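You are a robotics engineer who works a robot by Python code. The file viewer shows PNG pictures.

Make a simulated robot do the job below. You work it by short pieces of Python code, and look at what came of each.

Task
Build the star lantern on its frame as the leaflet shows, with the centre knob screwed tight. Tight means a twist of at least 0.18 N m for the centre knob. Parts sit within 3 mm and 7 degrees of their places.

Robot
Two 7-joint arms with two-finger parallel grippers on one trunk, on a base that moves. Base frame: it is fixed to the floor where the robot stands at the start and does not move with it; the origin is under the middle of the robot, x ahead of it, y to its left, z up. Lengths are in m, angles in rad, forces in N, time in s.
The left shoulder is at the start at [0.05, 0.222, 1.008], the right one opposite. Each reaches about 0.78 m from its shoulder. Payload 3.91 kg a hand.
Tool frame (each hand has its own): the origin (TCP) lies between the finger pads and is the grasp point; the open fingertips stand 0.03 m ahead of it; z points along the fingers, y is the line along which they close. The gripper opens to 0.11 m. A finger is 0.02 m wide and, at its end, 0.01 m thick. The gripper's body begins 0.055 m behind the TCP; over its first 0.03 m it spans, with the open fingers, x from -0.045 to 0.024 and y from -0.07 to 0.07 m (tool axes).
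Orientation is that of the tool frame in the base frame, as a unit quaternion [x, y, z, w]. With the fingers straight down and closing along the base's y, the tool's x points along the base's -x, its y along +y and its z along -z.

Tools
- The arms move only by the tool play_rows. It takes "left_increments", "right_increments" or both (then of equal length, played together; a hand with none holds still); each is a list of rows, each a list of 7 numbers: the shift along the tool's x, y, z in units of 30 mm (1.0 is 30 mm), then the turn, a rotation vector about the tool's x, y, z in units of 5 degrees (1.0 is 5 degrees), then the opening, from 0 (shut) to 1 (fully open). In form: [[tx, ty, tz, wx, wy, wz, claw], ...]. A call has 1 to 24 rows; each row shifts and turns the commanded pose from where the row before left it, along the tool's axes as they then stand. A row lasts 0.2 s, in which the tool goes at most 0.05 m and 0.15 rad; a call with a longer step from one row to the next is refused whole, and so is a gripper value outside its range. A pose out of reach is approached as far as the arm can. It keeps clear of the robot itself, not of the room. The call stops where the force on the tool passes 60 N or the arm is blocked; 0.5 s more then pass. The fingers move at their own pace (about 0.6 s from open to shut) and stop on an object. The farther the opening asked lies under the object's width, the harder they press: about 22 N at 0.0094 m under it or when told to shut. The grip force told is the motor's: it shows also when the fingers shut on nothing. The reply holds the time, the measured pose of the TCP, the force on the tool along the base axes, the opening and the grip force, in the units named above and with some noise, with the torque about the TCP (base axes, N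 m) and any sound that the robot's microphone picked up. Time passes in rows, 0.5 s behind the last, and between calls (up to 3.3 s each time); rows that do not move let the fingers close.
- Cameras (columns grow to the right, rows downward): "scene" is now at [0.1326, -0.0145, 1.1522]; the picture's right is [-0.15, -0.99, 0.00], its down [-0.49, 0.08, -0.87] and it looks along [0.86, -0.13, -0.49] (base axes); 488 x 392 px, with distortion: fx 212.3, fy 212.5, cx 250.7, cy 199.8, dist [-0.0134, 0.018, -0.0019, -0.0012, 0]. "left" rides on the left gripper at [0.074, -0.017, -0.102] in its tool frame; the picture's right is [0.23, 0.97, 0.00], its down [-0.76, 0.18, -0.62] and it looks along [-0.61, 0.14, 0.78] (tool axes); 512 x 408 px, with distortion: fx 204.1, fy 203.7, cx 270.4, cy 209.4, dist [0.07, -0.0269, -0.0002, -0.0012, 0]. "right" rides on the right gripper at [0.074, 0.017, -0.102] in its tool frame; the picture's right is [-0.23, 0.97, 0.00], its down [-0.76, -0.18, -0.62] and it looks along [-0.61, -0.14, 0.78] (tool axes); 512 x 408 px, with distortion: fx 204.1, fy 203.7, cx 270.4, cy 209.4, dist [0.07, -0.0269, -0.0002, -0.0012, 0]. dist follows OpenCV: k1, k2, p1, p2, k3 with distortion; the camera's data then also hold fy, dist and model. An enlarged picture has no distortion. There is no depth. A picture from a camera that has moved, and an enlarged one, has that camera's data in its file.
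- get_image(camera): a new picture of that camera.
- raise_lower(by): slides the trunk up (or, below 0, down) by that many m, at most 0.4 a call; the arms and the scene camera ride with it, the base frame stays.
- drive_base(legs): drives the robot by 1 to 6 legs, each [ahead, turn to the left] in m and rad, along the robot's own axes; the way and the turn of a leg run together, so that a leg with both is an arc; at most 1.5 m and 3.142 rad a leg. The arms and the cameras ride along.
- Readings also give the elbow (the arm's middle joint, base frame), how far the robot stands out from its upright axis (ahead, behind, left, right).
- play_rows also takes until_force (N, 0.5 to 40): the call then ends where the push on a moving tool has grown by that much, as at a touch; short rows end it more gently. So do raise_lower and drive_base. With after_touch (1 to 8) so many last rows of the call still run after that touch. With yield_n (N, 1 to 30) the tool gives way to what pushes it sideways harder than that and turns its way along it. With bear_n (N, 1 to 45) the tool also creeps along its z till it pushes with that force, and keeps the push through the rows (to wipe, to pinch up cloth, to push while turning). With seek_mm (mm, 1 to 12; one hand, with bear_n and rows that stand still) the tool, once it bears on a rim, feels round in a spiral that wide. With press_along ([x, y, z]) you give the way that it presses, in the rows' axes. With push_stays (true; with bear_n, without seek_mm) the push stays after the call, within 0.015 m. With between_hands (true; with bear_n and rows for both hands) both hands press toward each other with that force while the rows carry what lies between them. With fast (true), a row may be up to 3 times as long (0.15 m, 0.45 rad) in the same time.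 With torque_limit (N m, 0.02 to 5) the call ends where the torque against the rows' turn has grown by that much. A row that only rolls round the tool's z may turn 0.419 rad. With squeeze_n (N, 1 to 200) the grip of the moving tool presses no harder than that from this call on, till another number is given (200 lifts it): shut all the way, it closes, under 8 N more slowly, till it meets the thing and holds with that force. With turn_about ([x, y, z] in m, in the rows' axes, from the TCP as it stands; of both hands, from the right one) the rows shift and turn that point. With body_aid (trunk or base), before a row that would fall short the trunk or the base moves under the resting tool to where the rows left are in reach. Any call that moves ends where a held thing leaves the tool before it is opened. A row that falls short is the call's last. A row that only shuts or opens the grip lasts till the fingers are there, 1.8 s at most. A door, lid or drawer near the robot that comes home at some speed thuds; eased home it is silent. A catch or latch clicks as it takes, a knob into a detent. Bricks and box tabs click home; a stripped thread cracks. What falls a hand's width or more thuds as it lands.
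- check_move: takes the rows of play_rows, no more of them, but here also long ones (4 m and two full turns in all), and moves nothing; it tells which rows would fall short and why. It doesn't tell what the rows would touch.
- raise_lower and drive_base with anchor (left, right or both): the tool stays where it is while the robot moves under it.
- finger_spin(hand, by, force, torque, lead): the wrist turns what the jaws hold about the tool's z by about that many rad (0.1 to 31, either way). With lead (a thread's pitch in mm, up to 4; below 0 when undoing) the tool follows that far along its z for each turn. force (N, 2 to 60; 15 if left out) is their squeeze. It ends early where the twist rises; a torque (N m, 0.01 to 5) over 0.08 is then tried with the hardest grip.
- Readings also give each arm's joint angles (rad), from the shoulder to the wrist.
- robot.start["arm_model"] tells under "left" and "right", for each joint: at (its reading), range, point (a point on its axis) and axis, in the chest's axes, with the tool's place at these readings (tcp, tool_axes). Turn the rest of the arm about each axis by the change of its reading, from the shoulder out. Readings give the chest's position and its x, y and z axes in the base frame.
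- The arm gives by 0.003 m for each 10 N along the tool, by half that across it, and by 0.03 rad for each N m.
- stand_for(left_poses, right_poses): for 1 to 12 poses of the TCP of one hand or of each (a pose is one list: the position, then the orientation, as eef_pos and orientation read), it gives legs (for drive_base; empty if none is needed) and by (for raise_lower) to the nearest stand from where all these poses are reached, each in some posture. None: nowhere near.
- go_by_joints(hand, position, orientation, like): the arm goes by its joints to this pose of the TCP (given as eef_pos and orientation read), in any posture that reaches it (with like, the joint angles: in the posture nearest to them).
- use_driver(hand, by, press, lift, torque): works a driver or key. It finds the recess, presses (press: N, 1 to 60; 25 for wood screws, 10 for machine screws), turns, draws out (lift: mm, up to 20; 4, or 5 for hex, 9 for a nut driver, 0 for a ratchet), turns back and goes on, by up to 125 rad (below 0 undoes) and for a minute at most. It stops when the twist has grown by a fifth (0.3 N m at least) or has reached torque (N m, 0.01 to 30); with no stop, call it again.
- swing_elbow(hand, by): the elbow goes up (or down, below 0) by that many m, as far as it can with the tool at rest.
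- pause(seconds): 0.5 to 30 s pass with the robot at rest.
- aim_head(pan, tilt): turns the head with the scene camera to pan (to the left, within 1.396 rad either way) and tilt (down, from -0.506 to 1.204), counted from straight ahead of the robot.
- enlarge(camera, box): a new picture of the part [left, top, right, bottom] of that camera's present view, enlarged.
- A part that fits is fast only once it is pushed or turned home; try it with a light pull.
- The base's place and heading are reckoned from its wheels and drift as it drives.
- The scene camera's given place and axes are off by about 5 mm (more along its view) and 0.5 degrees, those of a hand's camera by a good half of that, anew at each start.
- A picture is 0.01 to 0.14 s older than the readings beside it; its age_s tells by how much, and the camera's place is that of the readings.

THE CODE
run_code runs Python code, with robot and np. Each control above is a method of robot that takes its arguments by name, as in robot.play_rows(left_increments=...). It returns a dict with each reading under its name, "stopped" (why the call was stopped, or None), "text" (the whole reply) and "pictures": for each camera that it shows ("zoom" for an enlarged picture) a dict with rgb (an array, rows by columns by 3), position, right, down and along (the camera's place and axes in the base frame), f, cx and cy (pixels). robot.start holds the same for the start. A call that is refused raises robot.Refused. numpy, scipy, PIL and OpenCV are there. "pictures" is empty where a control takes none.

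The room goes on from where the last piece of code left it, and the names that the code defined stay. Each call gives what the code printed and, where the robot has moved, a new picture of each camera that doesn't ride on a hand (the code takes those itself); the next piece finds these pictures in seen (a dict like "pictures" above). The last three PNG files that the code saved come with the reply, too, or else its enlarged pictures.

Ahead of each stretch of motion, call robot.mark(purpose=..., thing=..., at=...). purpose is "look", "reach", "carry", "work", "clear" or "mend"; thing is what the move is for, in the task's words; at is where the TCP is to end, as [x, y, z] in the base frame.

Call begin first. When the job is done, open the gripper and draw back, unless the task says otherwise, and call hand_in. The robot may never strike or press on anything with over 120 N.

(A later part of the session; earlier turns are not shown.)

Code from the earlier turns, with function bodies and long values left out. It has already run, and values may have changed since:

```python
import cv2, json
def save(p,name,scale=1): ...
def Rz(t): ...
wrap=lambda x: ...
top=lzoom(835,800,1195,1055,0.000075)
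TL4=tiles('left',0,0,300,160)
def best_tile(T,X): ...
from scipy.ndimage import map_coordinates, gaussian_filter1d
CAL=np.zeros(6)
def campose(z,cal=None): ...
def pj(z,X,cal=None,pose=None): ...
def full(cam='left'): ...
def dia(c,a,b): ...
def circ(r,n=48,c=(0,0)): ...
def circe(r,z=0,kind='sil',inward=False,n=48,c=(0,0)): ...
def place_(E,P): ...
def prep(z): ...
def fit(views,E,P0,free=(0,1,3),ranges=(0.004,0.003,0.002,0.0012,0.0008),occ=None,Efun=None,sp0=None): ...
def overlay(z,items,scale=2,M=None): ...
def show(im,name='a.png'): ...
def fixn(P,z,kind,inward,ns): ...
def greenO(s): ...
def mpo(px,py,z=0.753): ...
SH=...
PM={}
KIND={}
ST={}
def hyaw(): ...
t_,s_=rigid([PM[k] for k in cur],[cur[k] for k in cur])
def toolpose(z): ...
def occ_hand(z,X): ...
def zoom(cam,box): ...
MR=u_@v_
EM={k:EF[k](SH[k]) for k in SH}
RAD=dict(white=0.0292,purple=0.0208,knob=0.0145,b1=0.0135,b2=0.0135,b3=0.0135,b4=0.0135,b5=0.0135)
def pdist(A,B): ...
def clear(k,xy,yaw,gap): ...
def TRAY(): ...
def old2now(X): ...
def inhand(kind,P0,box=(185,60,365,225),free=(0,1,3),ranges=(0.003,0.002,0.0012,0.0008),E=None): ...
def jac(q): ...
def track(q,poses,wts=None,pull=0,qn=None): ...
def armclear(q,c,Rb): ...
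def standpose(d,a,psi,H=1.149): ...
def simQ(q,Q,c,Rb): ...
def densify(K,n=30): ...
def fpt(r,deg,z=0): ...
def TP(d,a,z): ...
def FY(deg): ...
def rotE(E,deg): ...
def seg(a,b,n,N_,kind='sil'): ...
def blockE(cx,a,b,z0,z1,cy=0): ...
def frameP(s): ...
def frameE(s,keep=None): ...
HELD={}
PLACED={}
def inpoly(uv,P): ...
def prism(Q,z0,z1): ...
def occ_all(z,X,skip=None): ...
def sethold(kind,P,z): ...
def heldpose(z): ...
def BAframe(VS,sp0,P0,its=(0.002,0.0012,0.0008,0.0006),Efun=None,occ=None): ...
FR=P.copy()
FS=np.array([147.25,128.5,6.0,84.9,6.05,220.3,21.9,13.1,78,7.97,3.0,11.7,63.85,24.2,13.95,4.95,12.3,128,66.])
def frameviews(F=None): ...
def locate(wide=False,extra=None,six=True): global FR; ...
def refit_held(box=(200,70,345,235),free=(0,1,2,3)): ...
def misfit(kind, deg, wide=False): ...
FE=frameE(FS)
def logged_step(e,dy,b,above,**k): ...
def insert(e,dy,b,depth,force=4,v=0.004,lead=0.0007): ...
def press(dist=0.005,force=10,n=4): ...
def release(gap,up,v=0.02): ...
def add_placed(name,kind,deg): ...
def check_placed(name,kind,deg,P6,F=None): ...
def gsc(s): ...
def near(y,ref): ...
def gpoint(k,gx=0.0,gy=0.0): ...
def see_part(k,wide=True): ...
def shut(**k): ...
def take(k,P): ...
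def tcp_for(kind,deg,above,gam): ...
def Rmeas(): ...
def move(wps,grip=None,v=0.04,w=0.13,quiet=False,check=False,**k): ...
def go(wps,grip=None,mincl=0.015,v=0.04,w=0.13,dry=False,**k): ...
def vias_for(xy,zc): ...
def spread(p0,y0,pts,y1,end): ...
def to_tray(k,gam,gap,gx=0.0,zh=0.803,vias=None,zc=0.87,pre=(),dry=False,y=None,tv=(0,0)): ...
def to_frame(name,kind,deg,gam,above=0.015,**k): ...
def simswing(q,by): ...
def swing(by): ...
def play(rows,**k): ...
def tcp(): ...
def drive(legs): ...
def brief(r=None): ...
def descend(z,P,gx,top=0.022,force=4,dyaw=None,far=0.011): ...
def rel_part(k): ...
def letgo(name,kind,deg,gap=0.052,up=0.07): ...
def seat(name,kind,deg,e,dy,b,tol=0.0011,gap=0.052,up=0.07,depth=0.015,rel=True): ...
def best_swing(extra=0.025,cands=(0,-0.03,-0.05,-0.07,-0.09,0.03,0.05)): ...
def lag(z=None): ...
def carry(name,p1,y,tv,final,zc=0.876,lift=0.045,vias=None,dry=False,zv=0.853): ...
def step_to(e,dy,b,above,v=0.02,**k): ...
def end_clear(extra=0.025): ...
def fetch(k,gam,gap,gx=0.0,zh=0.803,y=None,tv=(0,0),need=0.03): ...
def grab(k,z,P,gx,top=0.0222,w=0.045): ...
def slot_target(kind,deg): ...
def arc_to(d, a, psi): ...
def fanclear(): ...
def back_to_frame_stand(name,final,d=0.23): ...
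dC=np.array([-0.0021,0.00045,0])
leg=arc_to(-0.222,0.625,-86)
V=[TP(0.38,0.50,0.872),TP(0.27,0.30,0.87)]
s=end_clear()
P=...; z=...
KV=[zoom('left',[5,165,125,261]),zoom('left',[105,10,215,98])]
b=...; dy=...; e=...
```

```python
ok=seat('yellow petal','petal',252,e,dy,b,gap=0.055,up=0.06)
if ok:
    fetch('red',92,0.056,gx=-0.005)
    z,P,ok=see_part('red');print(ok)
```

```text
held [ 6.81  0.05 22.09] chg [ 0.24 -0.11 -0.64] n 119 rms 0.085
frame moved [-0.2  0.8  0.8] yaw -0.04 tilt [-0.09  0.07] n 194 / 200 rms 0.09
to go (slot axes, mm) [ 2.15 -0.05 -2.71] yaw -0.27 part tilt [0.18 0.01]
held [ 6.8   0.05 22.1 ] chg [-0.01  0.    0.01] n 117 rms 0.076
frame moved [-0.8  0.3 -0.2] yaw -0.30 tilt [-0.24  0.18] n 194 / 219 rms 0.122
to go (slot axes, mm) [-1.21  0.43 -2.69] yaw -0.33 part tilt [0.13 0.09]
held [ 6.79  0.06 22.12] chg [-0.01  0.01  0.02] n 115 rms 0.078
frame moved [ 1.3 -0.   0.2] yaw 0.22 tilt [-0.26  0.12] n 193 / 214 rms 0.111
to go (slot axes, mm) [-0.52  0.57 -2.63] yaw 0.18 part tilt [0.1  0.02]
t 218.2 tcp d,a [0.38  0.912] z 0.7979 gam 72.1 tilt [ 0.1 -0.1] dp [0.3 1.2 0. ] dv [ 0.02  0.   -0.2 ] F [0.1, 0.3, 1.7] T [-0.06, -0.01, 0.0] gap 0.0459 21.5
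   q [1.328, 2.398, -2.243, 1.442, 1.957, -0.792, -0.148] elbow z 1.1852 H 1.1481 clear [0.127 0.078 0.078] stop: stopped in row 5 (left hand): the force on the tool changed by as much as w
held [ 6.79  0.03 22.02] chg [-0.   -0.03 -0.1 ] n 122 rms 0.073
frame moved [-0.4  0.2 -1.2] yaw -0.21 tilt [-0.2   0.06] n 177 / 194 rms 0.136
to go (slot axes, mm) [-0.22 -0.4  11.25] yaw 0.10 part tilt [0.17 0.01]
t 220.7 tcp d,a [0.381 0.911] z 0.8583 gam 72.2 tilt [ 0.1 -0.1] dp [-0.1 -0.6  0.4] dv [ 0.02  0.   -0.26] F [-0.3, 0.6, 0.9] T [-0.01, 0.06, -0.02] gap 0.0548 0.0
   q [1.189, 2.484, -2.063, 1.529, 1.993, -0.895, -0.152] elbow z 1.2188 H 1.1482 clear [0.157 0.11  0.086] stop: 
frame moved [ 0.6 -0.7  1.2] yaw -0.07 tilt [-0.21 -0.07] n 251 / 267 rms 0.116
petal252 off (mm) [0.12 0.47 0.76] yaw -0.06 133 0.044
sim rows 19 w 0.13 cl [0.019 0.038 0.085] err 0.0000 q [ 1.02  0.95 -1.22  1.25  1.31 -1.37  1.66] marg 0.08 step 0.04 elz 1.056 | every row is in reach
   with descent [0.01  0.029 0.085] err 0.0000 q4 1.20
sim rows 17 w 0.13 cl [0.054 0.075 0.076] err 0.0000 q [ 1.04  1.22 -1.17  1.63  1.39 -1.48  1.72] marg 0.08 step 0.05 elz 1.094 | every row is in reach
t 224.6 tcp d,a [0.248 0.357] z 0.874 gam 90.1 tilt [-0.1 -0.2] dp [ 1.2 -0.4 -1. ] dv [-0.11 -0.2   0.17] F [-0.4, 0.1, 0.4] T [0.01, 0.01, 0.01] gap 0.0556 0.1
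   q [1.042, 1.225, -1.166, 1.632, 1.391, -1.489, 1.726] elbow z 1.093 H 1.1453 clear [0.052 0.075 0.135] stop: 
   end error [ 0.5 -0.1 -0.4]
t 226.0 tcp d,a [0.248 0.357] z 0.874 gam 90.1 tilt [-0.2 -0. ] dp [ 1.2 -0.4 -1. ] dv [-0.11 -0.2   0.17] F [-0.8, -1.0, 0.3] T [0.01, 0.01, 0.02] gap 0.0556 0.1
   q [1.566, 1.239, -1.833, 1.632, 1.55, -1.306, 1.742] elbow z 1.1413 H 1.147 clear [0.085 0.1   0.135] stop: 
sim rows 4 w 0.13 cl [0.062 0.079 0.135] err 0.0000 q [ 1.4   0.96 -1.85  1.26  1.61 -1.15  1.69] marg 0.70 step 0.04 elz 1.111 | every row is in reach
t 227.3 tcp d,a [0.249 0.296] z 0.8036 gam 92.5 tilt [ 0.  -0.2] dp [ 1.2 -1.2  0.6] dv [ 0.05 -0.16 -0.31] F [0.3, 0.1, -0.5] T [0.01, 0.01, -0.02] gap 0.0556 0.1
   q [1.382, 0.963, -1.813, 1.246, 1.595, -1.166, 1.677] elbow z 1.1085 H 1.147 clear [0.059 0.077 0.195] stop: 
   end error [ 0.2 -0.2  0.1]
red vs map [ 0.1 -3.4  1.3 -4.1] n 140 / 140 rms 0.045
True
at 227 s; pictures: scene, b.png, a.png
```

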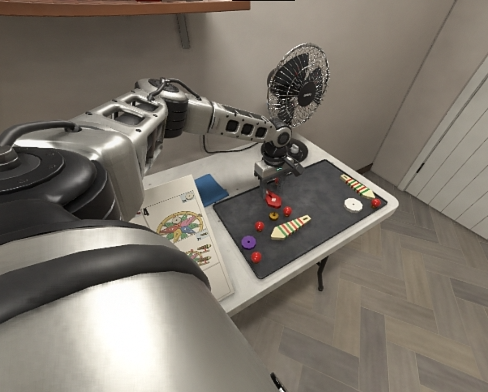

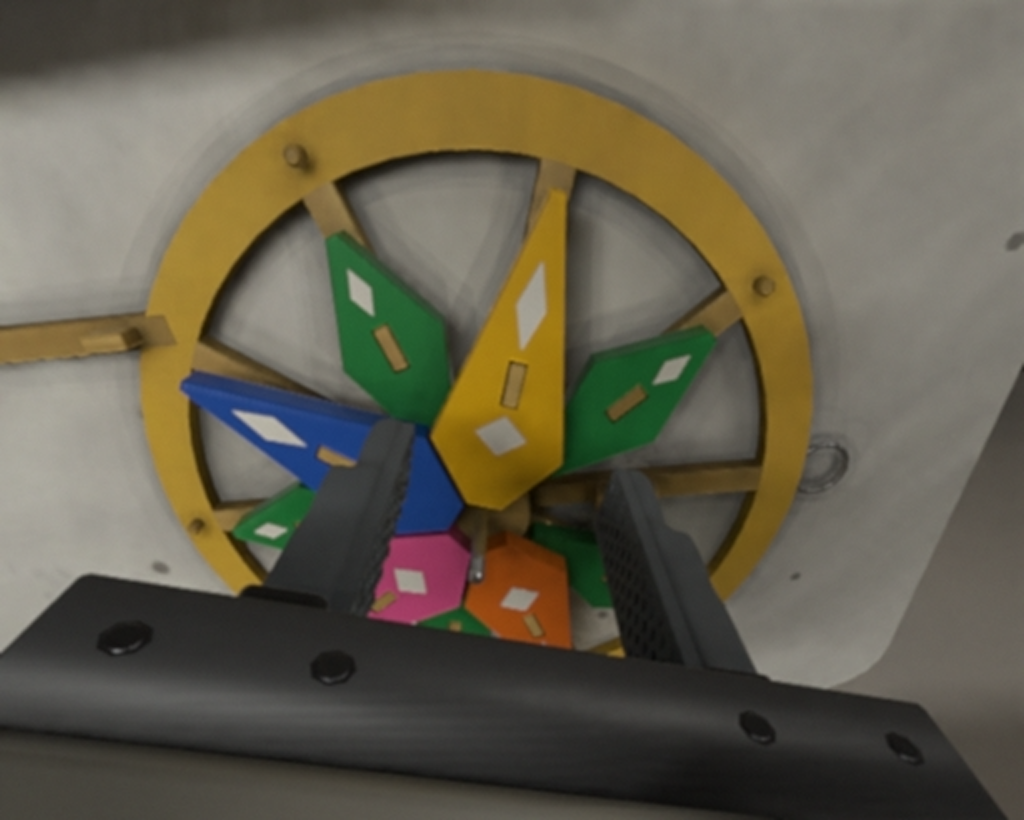

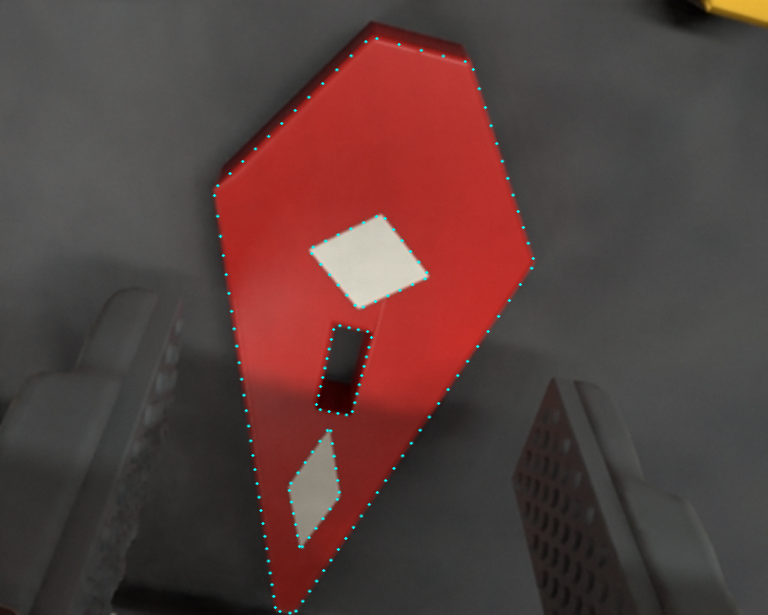

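```python
if grab('red',z,P,-0.005):
    to_frame('red petal','petal',180,180,above=0.013)
    e,dy,b=misfit('petal',180,wide=True)
    ok=seat('red petal','petal',180,e,dy,b,gap=0.054,up=0.06)
```

```text
descend [ -0.2  -2.3 -23.6] lag [ 0.7 -1.7  0.5] yaw 0.1
t 228.7 tcp d,a [0.248 0.295] z 0.7795 gam 92.6 tilt [ 0.  -0.2] dp [-0.1  0.9 -0. ] dv [ 0.04 -0.13 -0.24] F [0.6, -0.2, 0.6] T [0.02, -0.02, 0.01] gap 0.0556 0.1
   q [1.326, 0.93, -1.81, 1.194, 1.592, -1.115, 1.662] elbow z 1.0999 H 1.147 clear [0.05  0.066 0.195] stop: 
red vs map [ 0.5 -3.6  0.5 -4.2] n 134 / 134 rms 0.055
in tool [-6.3 -0.6 21.4] yaw 0.1
gap 0.0455 grip 21.7 F [0.7, 0.5, 0.5]
in hand [-6.66 -0.18 21.27] yaw -0.4 128 0.051
0.0455
sim rows 21 w 0.13 cl [0.05  0.053 0.097] err 0.0000 q [ 1.69  2.42 -2.02  1.06  1.68 -1.2   1.57] marg 0.11 step 0.04 elz 1.114 | every row is in reach
t 234.5 tcp d,a [0.44 0.95] z 0.8179 gam 180.4 tilt [-0.   0.1] dp [ 2.  -0.7 -3.9] dv [-0.18  0.02  0.12] F [-0.4, -0.1, 0.2] T [0.02, 0.02, 0.01] gap 0.0455 22.2
   q [1.702, 2.419, -2.021, 1.052, 1.667, -1.208, 1.56] elbow z 1.1074 H 1.1457 clear [0.053 0.049 0.161] stop: 
   end error [ 0.8 -0.3 -1.6]
held [-6.69 -0.14 21.51] chg [-0.03  0.03  0.24] n 127 rms 0.086
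frame moved [-0.4 -1.1 11.8] yaw 22.19 tilt [-0.04  0.07] n 21 / 35 rms 0.32
Traceback (most recent call last):
  File "code84", line 3, in <module>
    e,dy,b=misfit('petal',180,wide=True)
           ~~~~~~^^^^^^^^^^^^^^^^^^^^^^^
Exception: frame fit poor
at 234 s; pictures: scene, a.png, b.png
```

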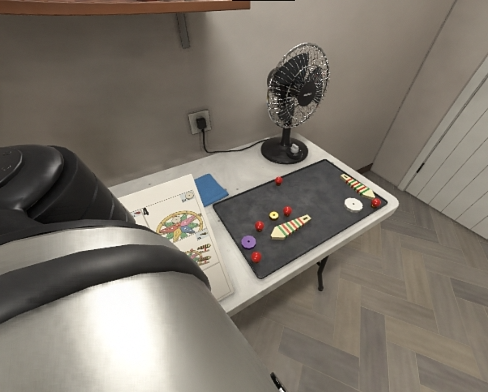

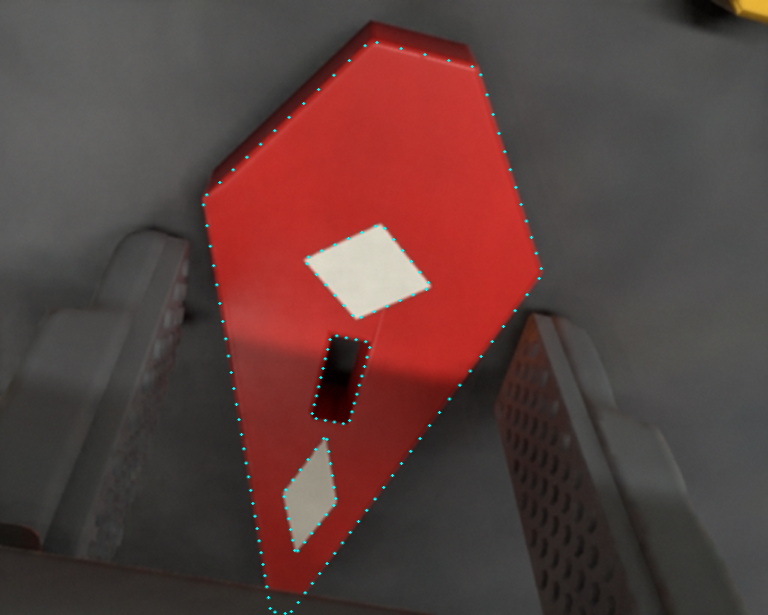

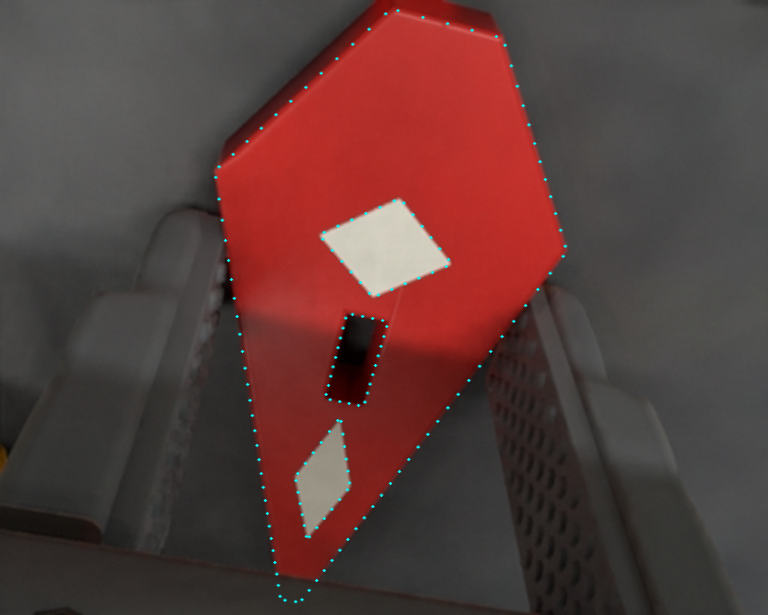

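```python
lib17=r'''
def partE(kind,deg,which=('dia',)):
    t,yd=slot_target(kind,deg);s=SH[kind];L_=[]
    if kind=='green': L_=[fixn(dia(*s[8:11]),0,'all',0,[4]*4)];dz=0.0002
    if kind=='petal': L_=[fixn(dia(*s[8:11]),0,'all',0,[5]*4),fixn(dia(*s[11:14]),0,'all',0,[5]*4),fixn(greenO(s),0,'sil',0,[16,2,2,2,16,2])[np.r_[0:16,22:38]]];dz=0
    if kind=='tail': L_=[fixn(greenO(s),0,'sil',0,[8,20,4,20,8,2])];dz=0
    E=rotE(np.concatenate(L_),yd);E[:,:3]+=t+[0,0,dz];return E
def occ_all(z,X,skip=None):
    m=occ_hand(z,X);uv=pj(z,X);cp,Rc=campose(z)
    H_=z.get('held',HELD.get('hull'))
    if H_ is not None:
        p,Rt=toolpose(z);m|=inpoly(uv,pj(z,p+H_@Rt.T))
    for k,Hh in PLACED.items():
        if k==skip: continue
        W_=Hh@Rz(FR[3]).T+FR[:3]
        if ((W_-cp)@Rc[:,2]).min()>0.01: m|=inpoly(uv,pj(z,W_))&(X[:,2]<W_[:,2].max()-0.005)
    return m
def locate(wide=False,V=None):
    global FR
    V=V or frameviews();E=FE
    P,inf=fit(V,E,FR[:4],ranges=((0.007,0.005) if wide else ())+(0.004,0.0025,0.0015),occ=occ_all)
    P,inf=fit(V,E,P,free=(0,1,2,3),ranges=(0.0015,0.001),occ=occ_all)
    P6,inf=fit(V,E,np.r_[P,0,0],free=(0,1,2,3,4,5),ranges=(0.001,0.0008),occ=occ_all)
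    print('frame moved',((P6[:3]-FR[:3])*1000).round(1),'yaw %.2f'%np.degrees(P6[3]-FR[3]),'tilt',np.degrees(P6[4:]).round(2),'n',inf['n'],'/',inf.get('tot'),'rms',inf['rms'])
    if inf['n']>110 and inf['rms']<0.3 and inf['n']>0.6*inf['tot']: FR=P6[:4].copy()
    else: raise Exception('frame fit poor')
    return P6,V
'''
open('/tmp/lib17.py','w').write(lib17);exec(lib17)
PLACED['green72']=PLACED.pop('G72');PLACED['post']=prism(circ(0.004,8),0.013,0.066)
FE0=np.concatenate([v for k,v in frameP(FS).items() if not k.startswith(('ris','hub'))])
FE=np.concatenate([FE0]+[partE('green',d) for d in (0,72,144,216,288)]+[partE('petal',d) for d in (108,36,324,252)])
show(overlay(zoom('left',[0,0,512,260]),[(FE,FR)],2.5),'b.png')
e,dy,b=misfit('petal',180,wide=True)
show(overlay(zoom('left',[0,0,512,260]),[(FE,ST['last'][2])],2.5),'a.png')
```

```text
held [-6.69 -0.14 21.5 ] chg [ 0.    0.   -0.01] n 127 rms 0.081
frame moved [-1.   0.6  0.6] yaw 0.28 tilt [-0.19  0.02] n 406 / 472 rms 0.17
to go (slot axes, mm) [-1.89  1.52 -9.67] yaw 0.40 part tilt [-0.07 -0.03]
at 234 s; pictures: b.png, a.png
```

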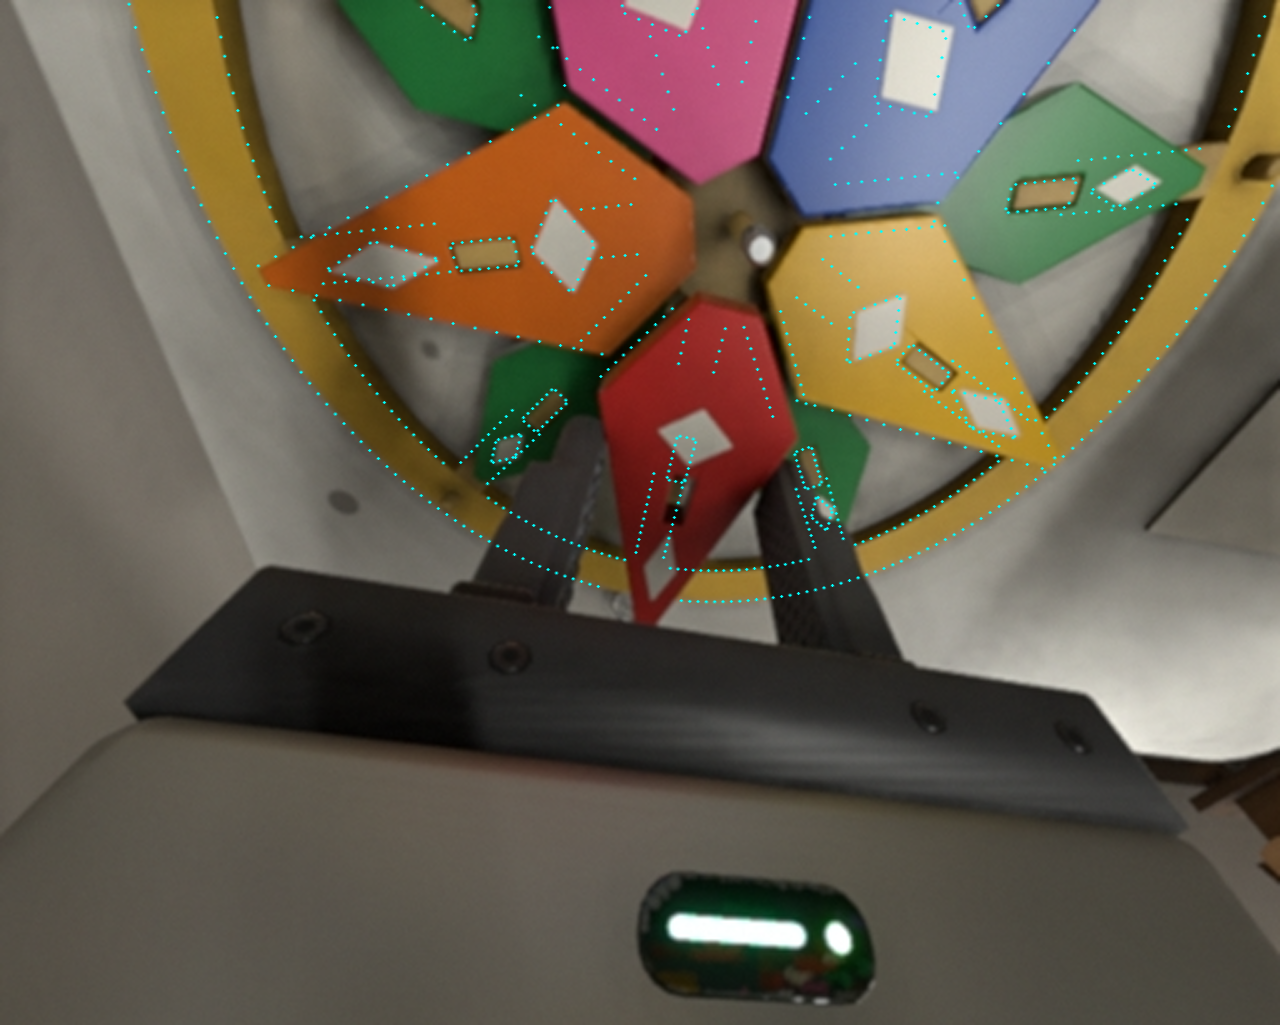

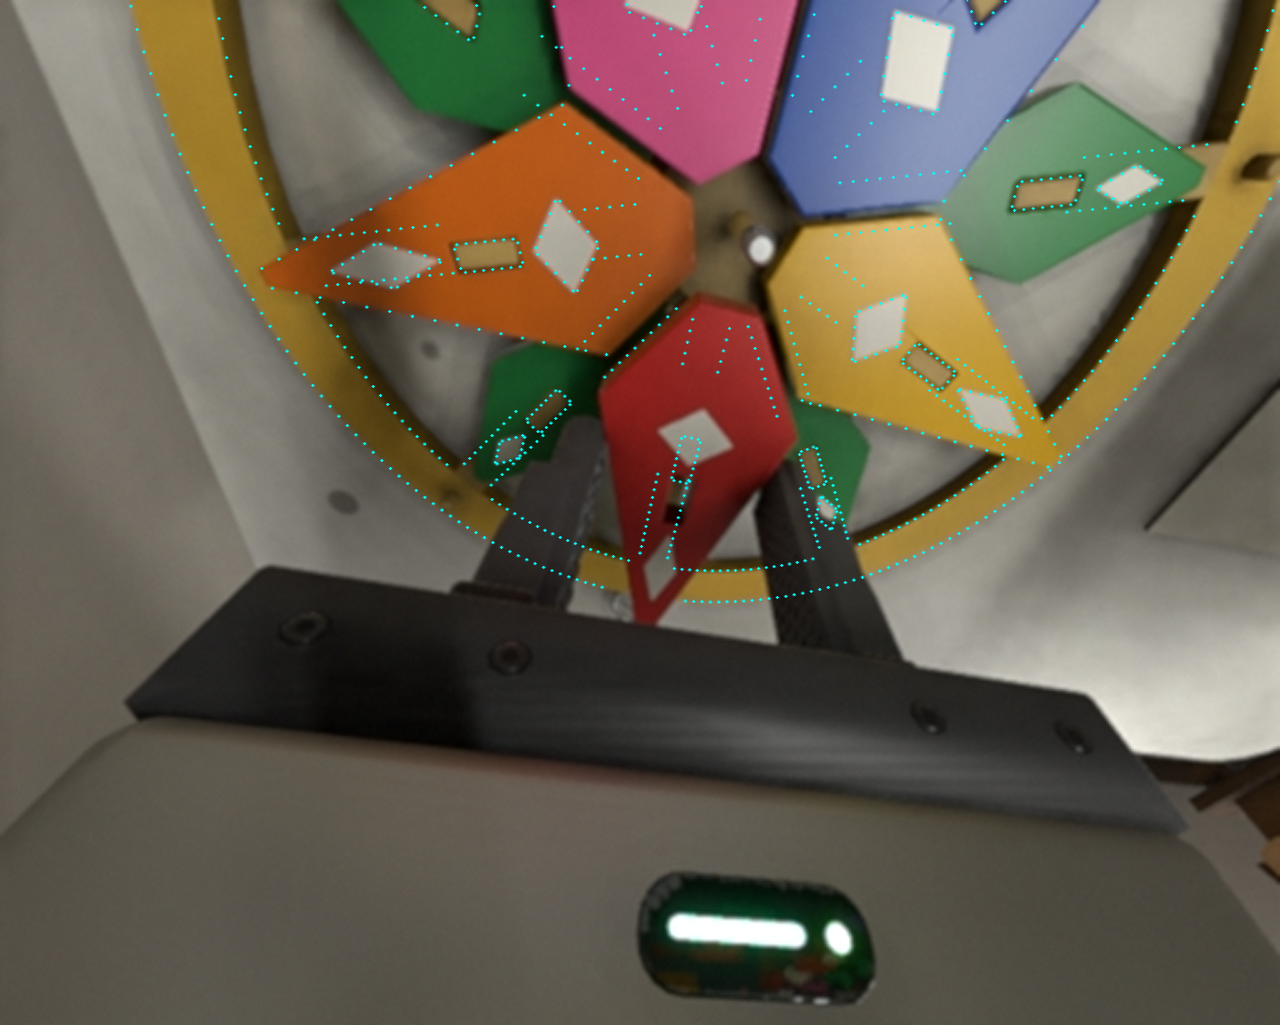

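```python
ok=seat('red petal','petal',180,e,dy,b,gap=0.054,up=0.06)
```

```text
held [-6.81 -0.13 21.69] chg [-0.12  0.01  0.18] n 127 rms 0.067
frame moved [-0.5  1.  -1.6] yaw 0.01 tilt [-0.17 -0.06] n 403 / 437 rms 0.154
to go (slot axes, mm) [ 1.18 -0.67 -2.98] yaw -0.20 part tilt [-0.01 -0.05]
held [-6.85 -0.13 21.74] chg [-0.03 -0.    0.05] n 126 rms 0.085
frame moved [ 1.2 -0.4  1. ] yaw 0.00 tilt [-0.3  -0.08] n 397 / 436 rms 0.158
to go (slot axes, mm) [-0.19 -0.85 -3.  ] yaw -0.13 part tilt [-0.16 -0.09]
t 237.4 tcp d,a [0.437 0.948] z 0.7972 gam 180.2 tilt [0.1 0. ] dp [-1.3  0.9  0. ] dv [-0.   -0.07 -0.16] F [0.6, 0.6, 1.9] T [0.04, -0.02, -0.05] gap 0.0454 22.1
   q [1.761, 2.407, -2.079, 1.016, 1.649, -1.176, 1.552] elbow z 1.0954 H 1.1456 clear [0.04  0.037 0.158] stop: stopped in row 5 (left hand): the force on the tool changed by as much as w
held [-6.57 -0.16 21.34] chg [ 0.28 -0.03 -0.4 ] n 120 rms 0.097
frame moved [ 0.4  0.  -1.1] yaw -0.05 tilt [-0.05 -0.14] n 361 / 401 rms 0.165
to go (slot axes, mm) [ 0.25  0.59 12.05] yaw 0.30 part tilt [ 0.04 -0.15]
t 239.2 tcp d,a [0.438 0.946] z 0.8571 gam 180.3 tilt [0. 0.] dp [-2.3 -0.9 -0.1] dv [-0.11 -0.09 -0.14] F [0.4, 0.2, 0.5] T [-0.02, 0.05, 0.02] gap 0.0537 0.0
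   q [1.606, 2.443, -1.916, 1.133, 1.688, -1.269, 1.597] elbow z 1.1322 H 1.1456 clear [0.075 0.071 0.166] stop: 
frame moved [-0.7 -0.7  0.5] yaw -0.02 tilt [-0.24 -0.07] n 521 / 610 rms 0.186
petal180 off (mm) [-0.17 -0.59 -0.17] yaw -0.28 137 0.067
at 239 s; pictures: scene, a.png, b.png
```

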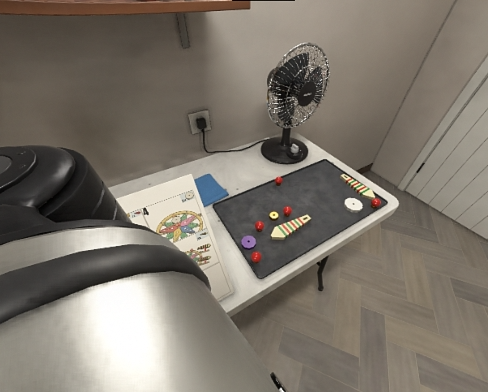

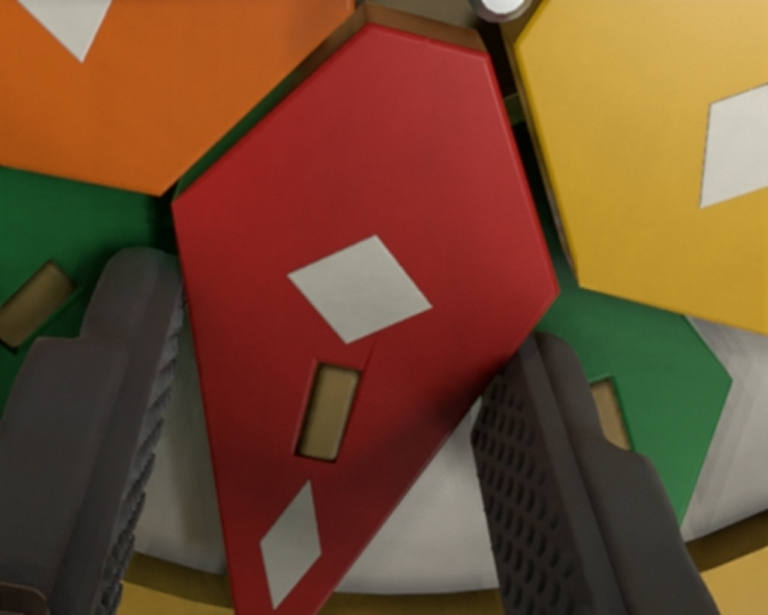

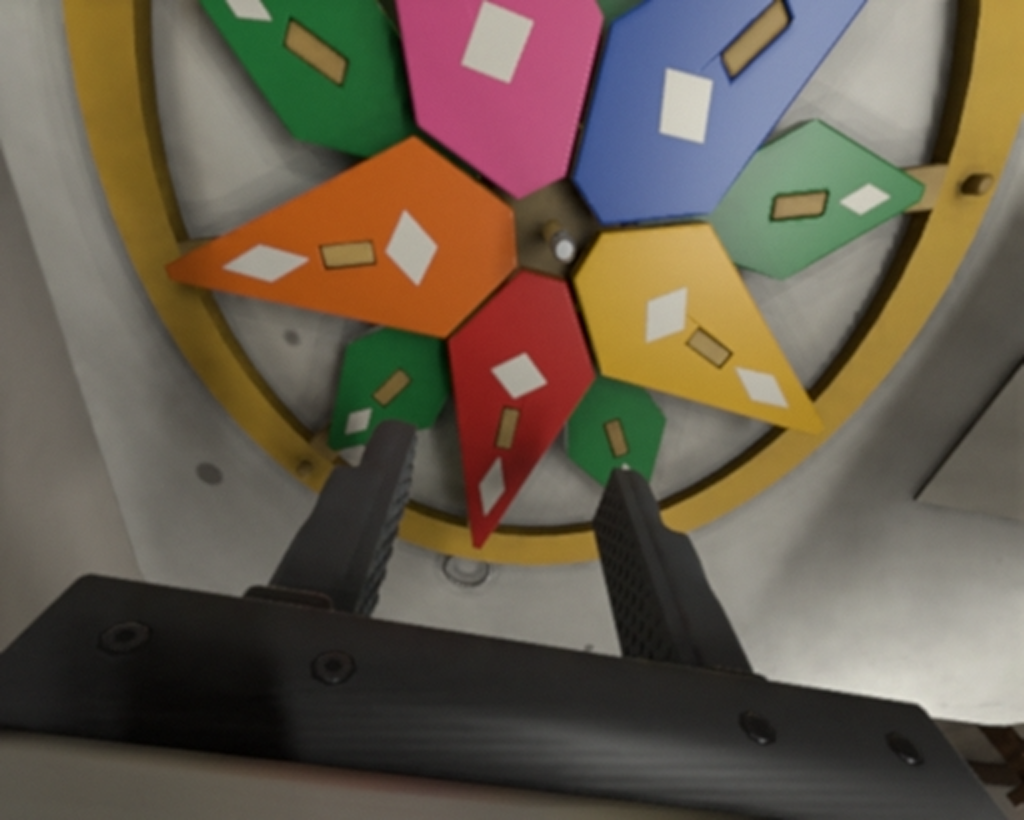

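```python
FE=np.r_[FE,partE('petal',180)]
crop=top[400:600,471:671];show(cv2.resize(crop,None,fx=5,fy=5,interpolation=cv2.INTER_CUBIC),'a.png')
g=top.astype(float);cx,cy=571,500.5;an=np.radians(np.arange(0,360,2.))
def prof(rs,ch): return np.array([map_coordinates(ch,[cy-rs*np.sin(a),cx+rs*np.cos(a)],order=1) for a in an])
rs=np.arange(72,96,0.25);mn=g.min(2);Pr=prof(rs,mn);rw=rs[np.gradient(gaussian_filter1d(Pr,4,axis=1),axis=1).argmin(1)]
rs=np.arange(52,76,0.25);Pr=prof(rs,g[...,1]);rp=rs[np.gradient(gaussian_filter1d(Pr,4,axis=1),axis=1).argmax(1)]
for nm,r_ in (('white',rw),('purple',rp)):
    hs=[(abs(np.mean((r_-r_.mean())*np.exp(1j*n*an)))*2,n,np.degrees(np.angle(np.mean((r_-r_.mean())*np.exp(1j*n*an))))/n) for n in range(4,20)];print(nm,r_.mean()*147.25/460,np.array(sorted(hs)[-2:]))
# the real discs, from the first near-vertical pictures
def radial(z,c,h,r0,r1):
    rs=np.arange(r0,r1,0.00005);out=[]
    for a in an:
        uv=pj(z,np.c_[c[0]+rs*np.cos(a),c[1]+rs*np.sin(a),np.full(len(rs),h)]);pr=np.stack([map_coordinates(prep(z)[...,k],[uv[:,1],uv[:,0]],order=1) for k in range(3)],1)
        out.append(rs[np.linalg.norm(gaussian_filter1d(pr,4,axis=0,order=1),axis=1).argmax()])
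    return np.array(out)
DISC={}
for nm,(px,py),r0,r1 in (('white',(1154,702),0.024,0.033),('purple',(215,550),0.016,0.025),('knob',(511,452),0.011,0.018)):
    z=best_tile(TL4,mpo(px,py))[0];P,inf=fit([z],circe(0.0033,kind='all',n=30),mpo(px,py,0.7565).tolist()+[0],free=(0,1),ranges=(0.004,0.003,0.002,0.001))
    r_=radial(z,P[:2],0.7565,r0,r1);rh=radial(z,P[:2],0.7565,0.002,0.005)
    hs=[(abs(np.mean((r_-r_.mean())*np.exp(1j*n*an)))*2000,n,np.degrees(np.angle(np.mean((r_-r_.mean())*np.exp(1j*n*an))))/n) for n in range(4,20)];print(nm,(np.percentile(r_,[3,50,97])*1000).round(2),'hole',np.median(rh)*1000,np.array(sorted(hs)[-2:]));DISC[nm]=(r_,sorted(hs)[-1])
show(np.hstack([overlay(z,[],1.5) for z in KV]),'b.png')
```

```text
white 27.275039251207726 [[ 0.3917  5.     21.5726]
 [ 2.6014 10.      0.6162]]
purple 21.4575083031401 [[ 0.2929  7.     -6.0757]
 [ 1.6587 10.      0.2127]]
white [24.2  27.38 32.7 ] hole 3.7000000000000046 [[ 0.4632  5.     19.9443]
 [ 0.7171  4.     28.7174]]
purple [19.85 20.63 21.05] hole 3.3000000000000034 [[ 0.0097 11.      4.1348]
 [ 0.5728 10.     -9.3731]]
knob [13.4  13.97 14.45] hole 3.400000000000004 [[  0.049    4.     -36.1527]
 [  0.276   10.      -1.025 ]]
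at 239 s; pictures: a.png, b.png
```

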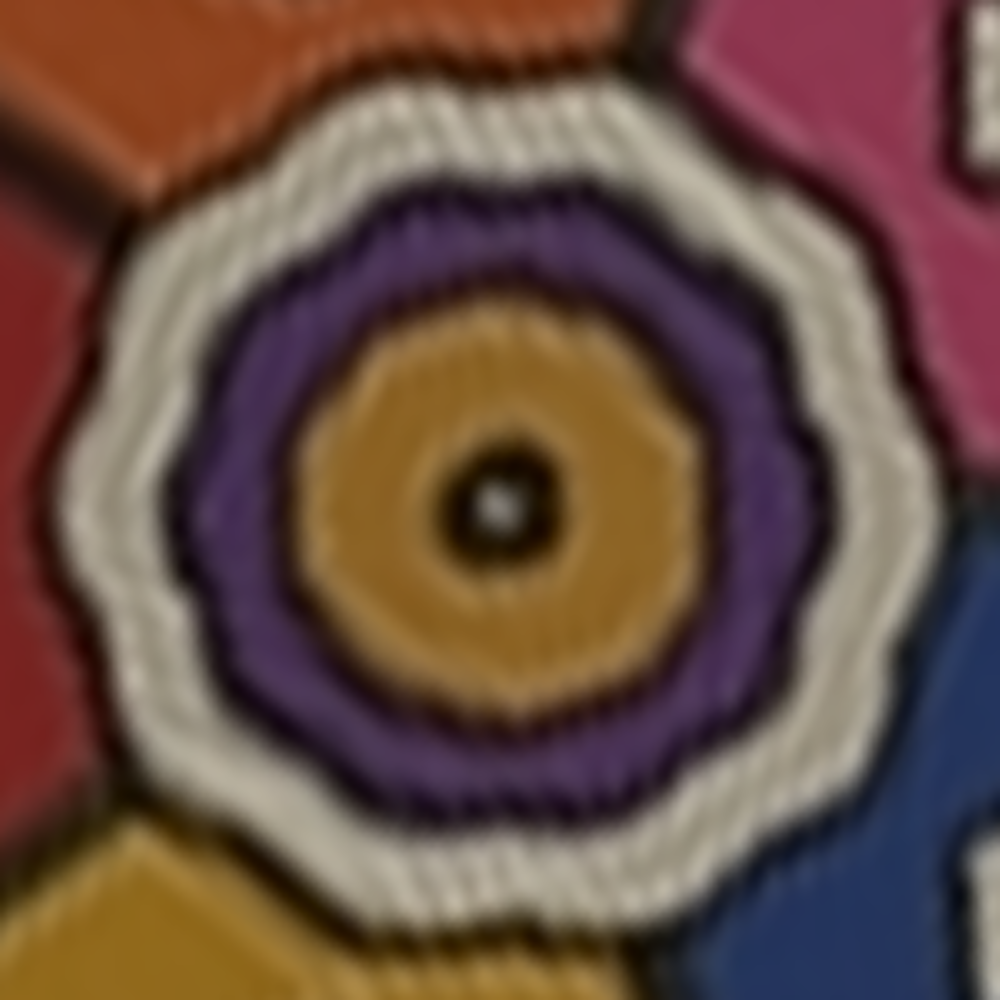

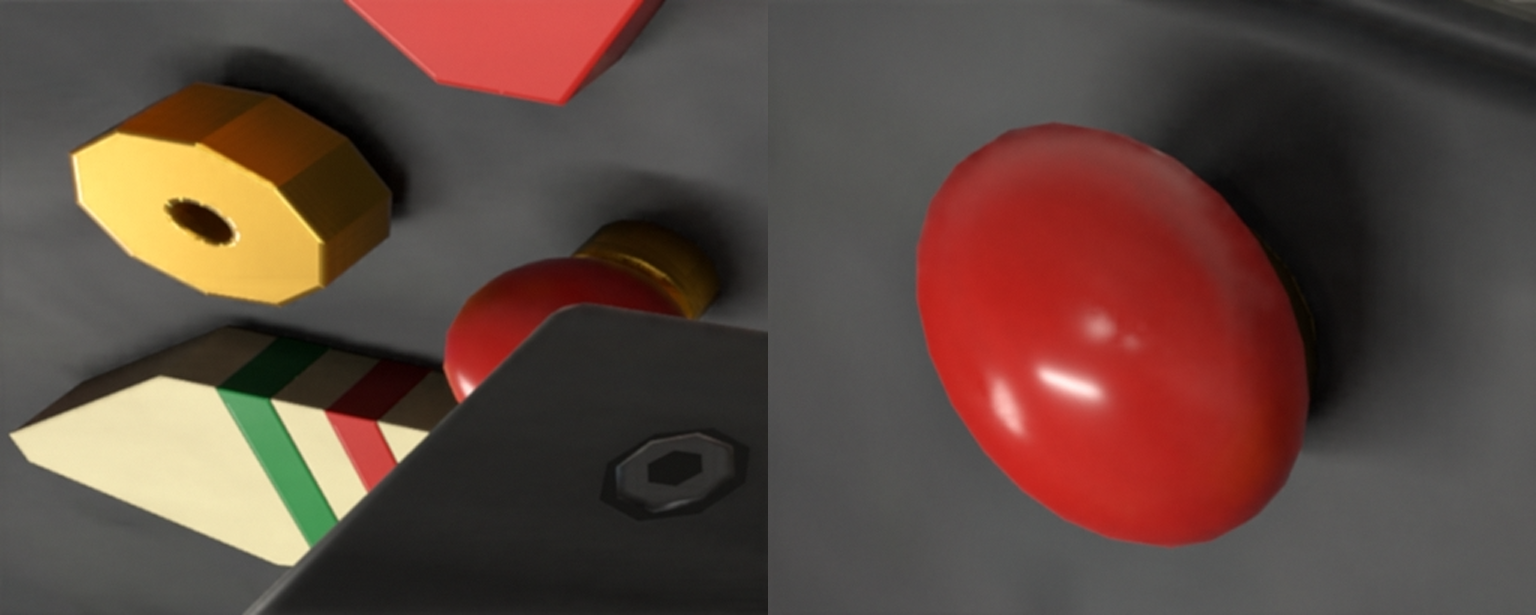

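```python
r_,h_=DISC['purple'];ph=np.radians(h_[2]);u_=abs(wrap((an-ph)*10))/10;o_=np.argsort(u_);cf=np.polyfit(np.degrees(u_)**2,r_*1000,2);print(np.polyval(cf,np.array([0,4,8,12,16,18])**2))
def lobed(R,rel):
    t=np.radians(np.arange(0,360,3.)+1.5);u=np.degrees(abs(wrap(t*10))/10);r=R*(1-rel*(1-np.polyval(cf,u**2)/np.polyval(cf,0)))
    P=np.c_[r*np.cos(t),r*np.sin(t)]/1000;T_=np.roll(P,-1,0)-np.roll(P,1,0);T_/=np.linalg.norm(T_,axis=1)[:,None];o=np.zeros(len(t))
    E=np.c_[P,o,T_,o,np.cos(t),np.sin(t),o,o+1];return E[u<15]
def discE(s): return np.r_[lobed(s[0],s[1]/10),circe(s[2]/1000,kind='all',inward=True,n=24)]
def knobE(s): return np.r_[fixn(circ(s[0]/1000,10),0,'sil',0,[6]*10),circe(s[1]/1000,kind='all',inward=True,n=20)]
DS=dict(white=np.array([29.3,10,3.3]),purple=np.array([21.0,10,3.3]),knob=np.array([14.5,3.3]))
def old_yaw(P): return P[3]+t_
for nm,(px,py) in (('white',(1154,702)),('purple',(215,550)),('knob',(511,452))):
    z=best_tile(TL4,mpo(px,py))[0];fn=knobE if nm=='knob' else discE;best=None
    for y0 in np.radians([0,12,24]):
        P,inf=fit([z],fn(DS[nm]),np.r_[mpo(px,py,0.7565 if nm!='knob' else 0.7585),y0],ranges=(0.005,0.004,0.003,0.002,0.001))
        P,inf=fit([z],None,P,Efun=fn,sp0=DS[nm],ranges=(0.001,0.001,0.0008))
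        if best is None or inf['rms']<best[1]['rms']: best=(P,inf)
    P,inf=best;print(nm,inf['sp'],inf['rms'],inf['n'],'lobe at',np.degrees(P[3]+t_-FR[3])%36);DS[nm]=inf['sp'];PM[nm][3]=P[3]+t_;PM[nm][2]=P[2];EM[nm]=fn(DS[nm]);KIND[nm]=nm
TH=dict(green=0.012,petal=0.012,tail=0.012,white=0.012,purple=0.012,knob=0.014)
HULL={k:prism(circ(DS[k][0]/1000,16),0,-TH[k]) for k in DS}
def outline(k):
    P=PM[k];Q=greenO(SH[KIND[k]]) if KIND.get(k) in SH else circ(RAD[k],24)
    return Q@Rz(P[3])[:2,:2].T+P[:2]
def lobe_yaw(k,gam,off=0):
    y=FY(gam);return y+wrap((PM[k][3]+off-y)*10)/10
yw=lobe_yaw('white',100);PM['white'][3]=yw;print(np.degrees(yw-FY(0)),clear('white',PM['white'][:2],yw,0.068))
robot.mark(purpose='reach',thing='white disc',at=[*map(float,PM['white'][:2]),0.78])
leg=arc_to(-0.222,0.615,-87);drive([[leg[0]/1.03,leg[1]/1.03]]);brief()
V=[TP(0.40,0.54,0.872),TP(0.26,0.32,0.87)]
to_tray('white',100,0.069,vias=V,y=yw,dry=True,zh=0.808);s=end_clear(0.03)
if s['cl'].min()>0.03:
    to_tray('white',100,0.069,vias=V,y=yw,zh=0.808)
    z,P,ok=see_part('white');print(ok);save(full(),'b.png',2)
```

```text
[21.0608 20.9663 20.7026 20.3291 19.945  19.7908]
white [29.1786  9.9963  3.2798] 0.055 80 lobe at 2.4744840527288545
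purple [21.0518  9.9474  3.2684] 0.024 127 lobe at 29.723756274263053
knob [14.2394  3.5196] 0.144 57 lobe at 2.085151503954762
110.47448405272885 {'white': 4.9}
leg 0.093 -0.124 -> d -0.219
stand d,a [-0.219  0.616] psi -86.8 None
t 240.6 tcp d,a [0.472 0.772] z 0.8572 gam 173.3 tilt [0.1 0. ] dp [-2.3 -0.9 -0.1] dv [-0.11 -0.09 -0.14] F [0.7, 0.6, -0.8] T [0.08, -0.01, 0.0] gap 0.0537 0.2
   q [1.606, 2.442, -1.916, 1.126, 1.688, -1.269, 1.592] elbow z 1.1329 H 1.1455 clear [0.074 0.082 0.199] stop: 
sim rows 22 w 0.13 cl [0.074 0.082 0.113] err 0.0000 q [ 1.39  0.6  -1.78  1.07  1.59 -1.23  2.31] marg 0.12 step 0.06 elz 1.095 | every row is in reach
   with descent [0.074 0.082 0.113] err 0.0000 q4 0.99
sim rows 22 w 0.13 cl [0.074 0.082 0.113] err 0.0000 q [ 1.39  0.6  -1.78  1.07  1.59 -1.23  2.31] marg 0.12 step 0.06 elz 1.095 | every row is in reach
t 245.5 tcp d,a [0.078 0.079] z 0.8111 gam 110.5 tilt [-0.  -0.1] dp [-1.1 -0.8  3.1] dv [-0.04 -0.11 -0.06] F [-0.2, -0.3, 0.1] T [-0.03, 0.01, 0.01] gap 0.0687 0.1
   q [1.377, 0.6, -1.751, 1.063, 1.571, -1.243, 2.302] elbow z 1.0952 H 1.1481 clear [0.132 0.201 0.401] stop: 
   end error [-0.4 -0.3  1.2]
white vs map [-0.6 -3.2 -1.4 -5.1] n 88 / 88 rms 0.044
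True
at 246 s; pictures: scene, a.png, b.png
```

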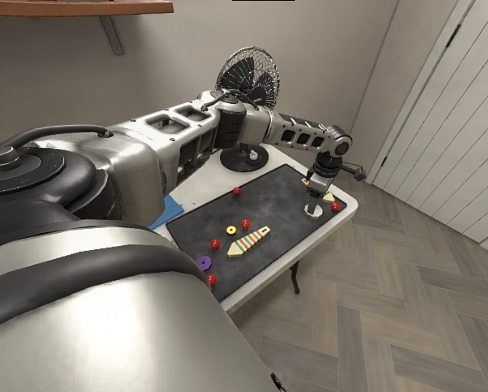

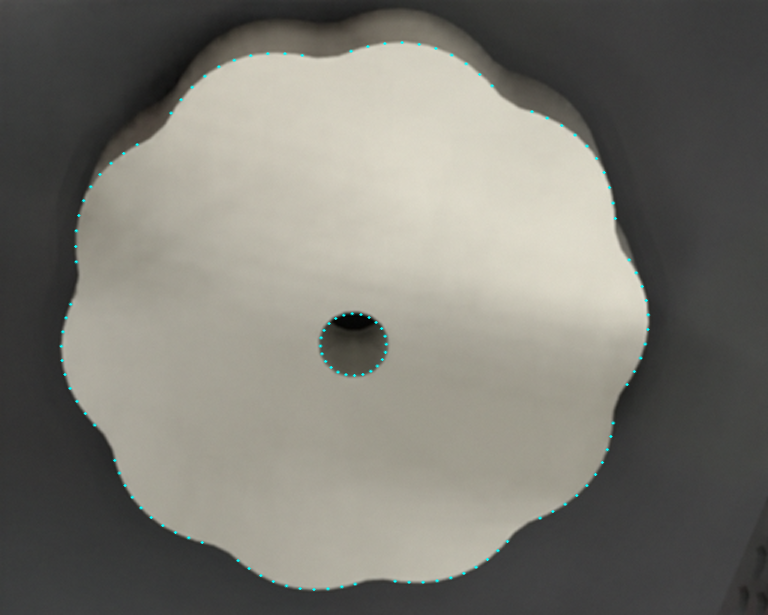

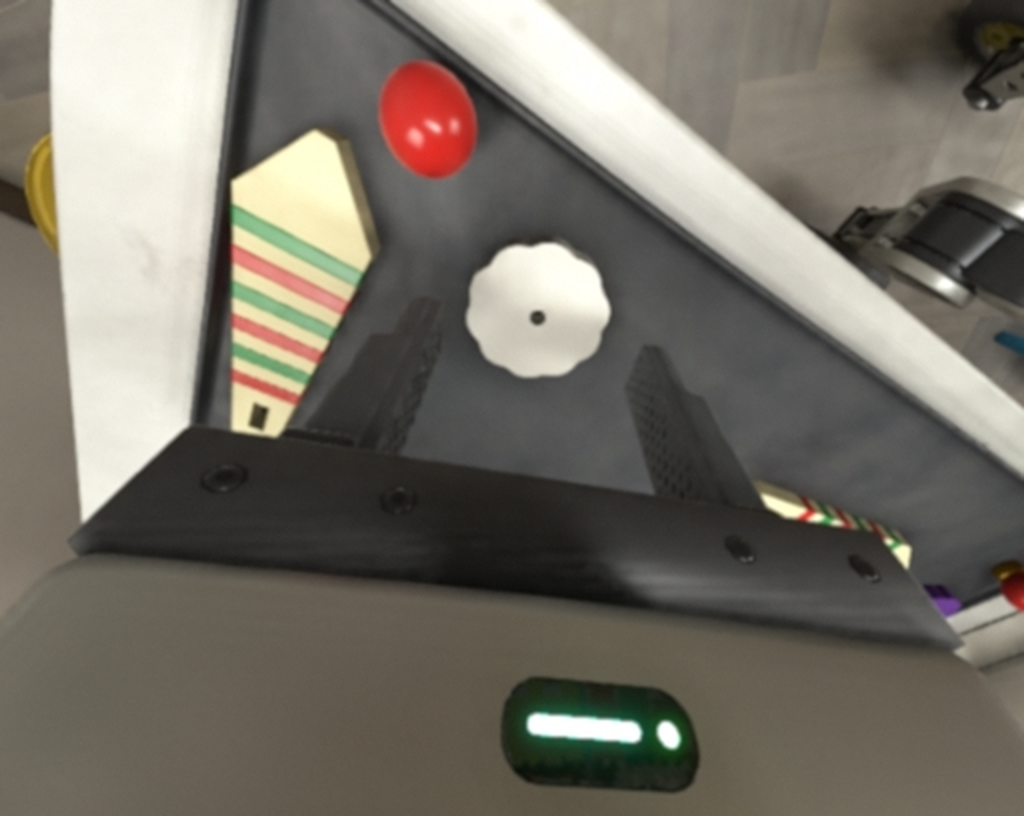

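```python
def thickness(z,k,P,t0):
    B=EM[k][EM[k][:,9]>0.5].copy();B[:,6:9]*=-1;B=B[((campose(z)[0]-place_(B,P)[0])*-place_(B,P)[2]).sum(1)>0.015]
    Pb,inf=fit([z],B,P[:4]-[0,0,t0,0],free=(2,),ranges=(0.0012,0.0008),occ=occ_hand);return (P[2]-Pb[2])*1000,inf['n'],inf['rms']
print(thickness(z,'white',P,0.012))
zt,Pt,okt=see_part('t2');print(Pt[2],P[2])
# bulb size from this view
def sphereE(z,c,r,n=48):
    p=campose(z)[0];v=c-p;D=np.linalg.norm(v);v/=D;a=np.cross(v,[1,0,0]);a/=np.linalg.norm(a);b_=np.cross(v,a);t=np.arange(n)*2*np.pi/n
    rr=r*np.sqrt(1-(r/D)**2);N_=np.cos(t)[:,None]*a+np.sin(t)[:,None]*b_;T_=-np.sin(t)[:,None]*a+np.cos(t)[:,None]*b_
    return np.c_[N_*rr-v*r*r/D,T_,N_,np.zeros(n)]
BV=[zoom('left',[165,15,265,95])]
show(overlay(BV[0],[],1.5),'b.png')
```

```text
(np.float64(10.616217833760322), 25, 0.058)
t2 vs map [-1.  -3.2  0.8 -3.8] n 55 / 56 rms 0.063
0.7570749031503246 0.7550998927028829
at 246 s; pictures: a.png, b.png
```

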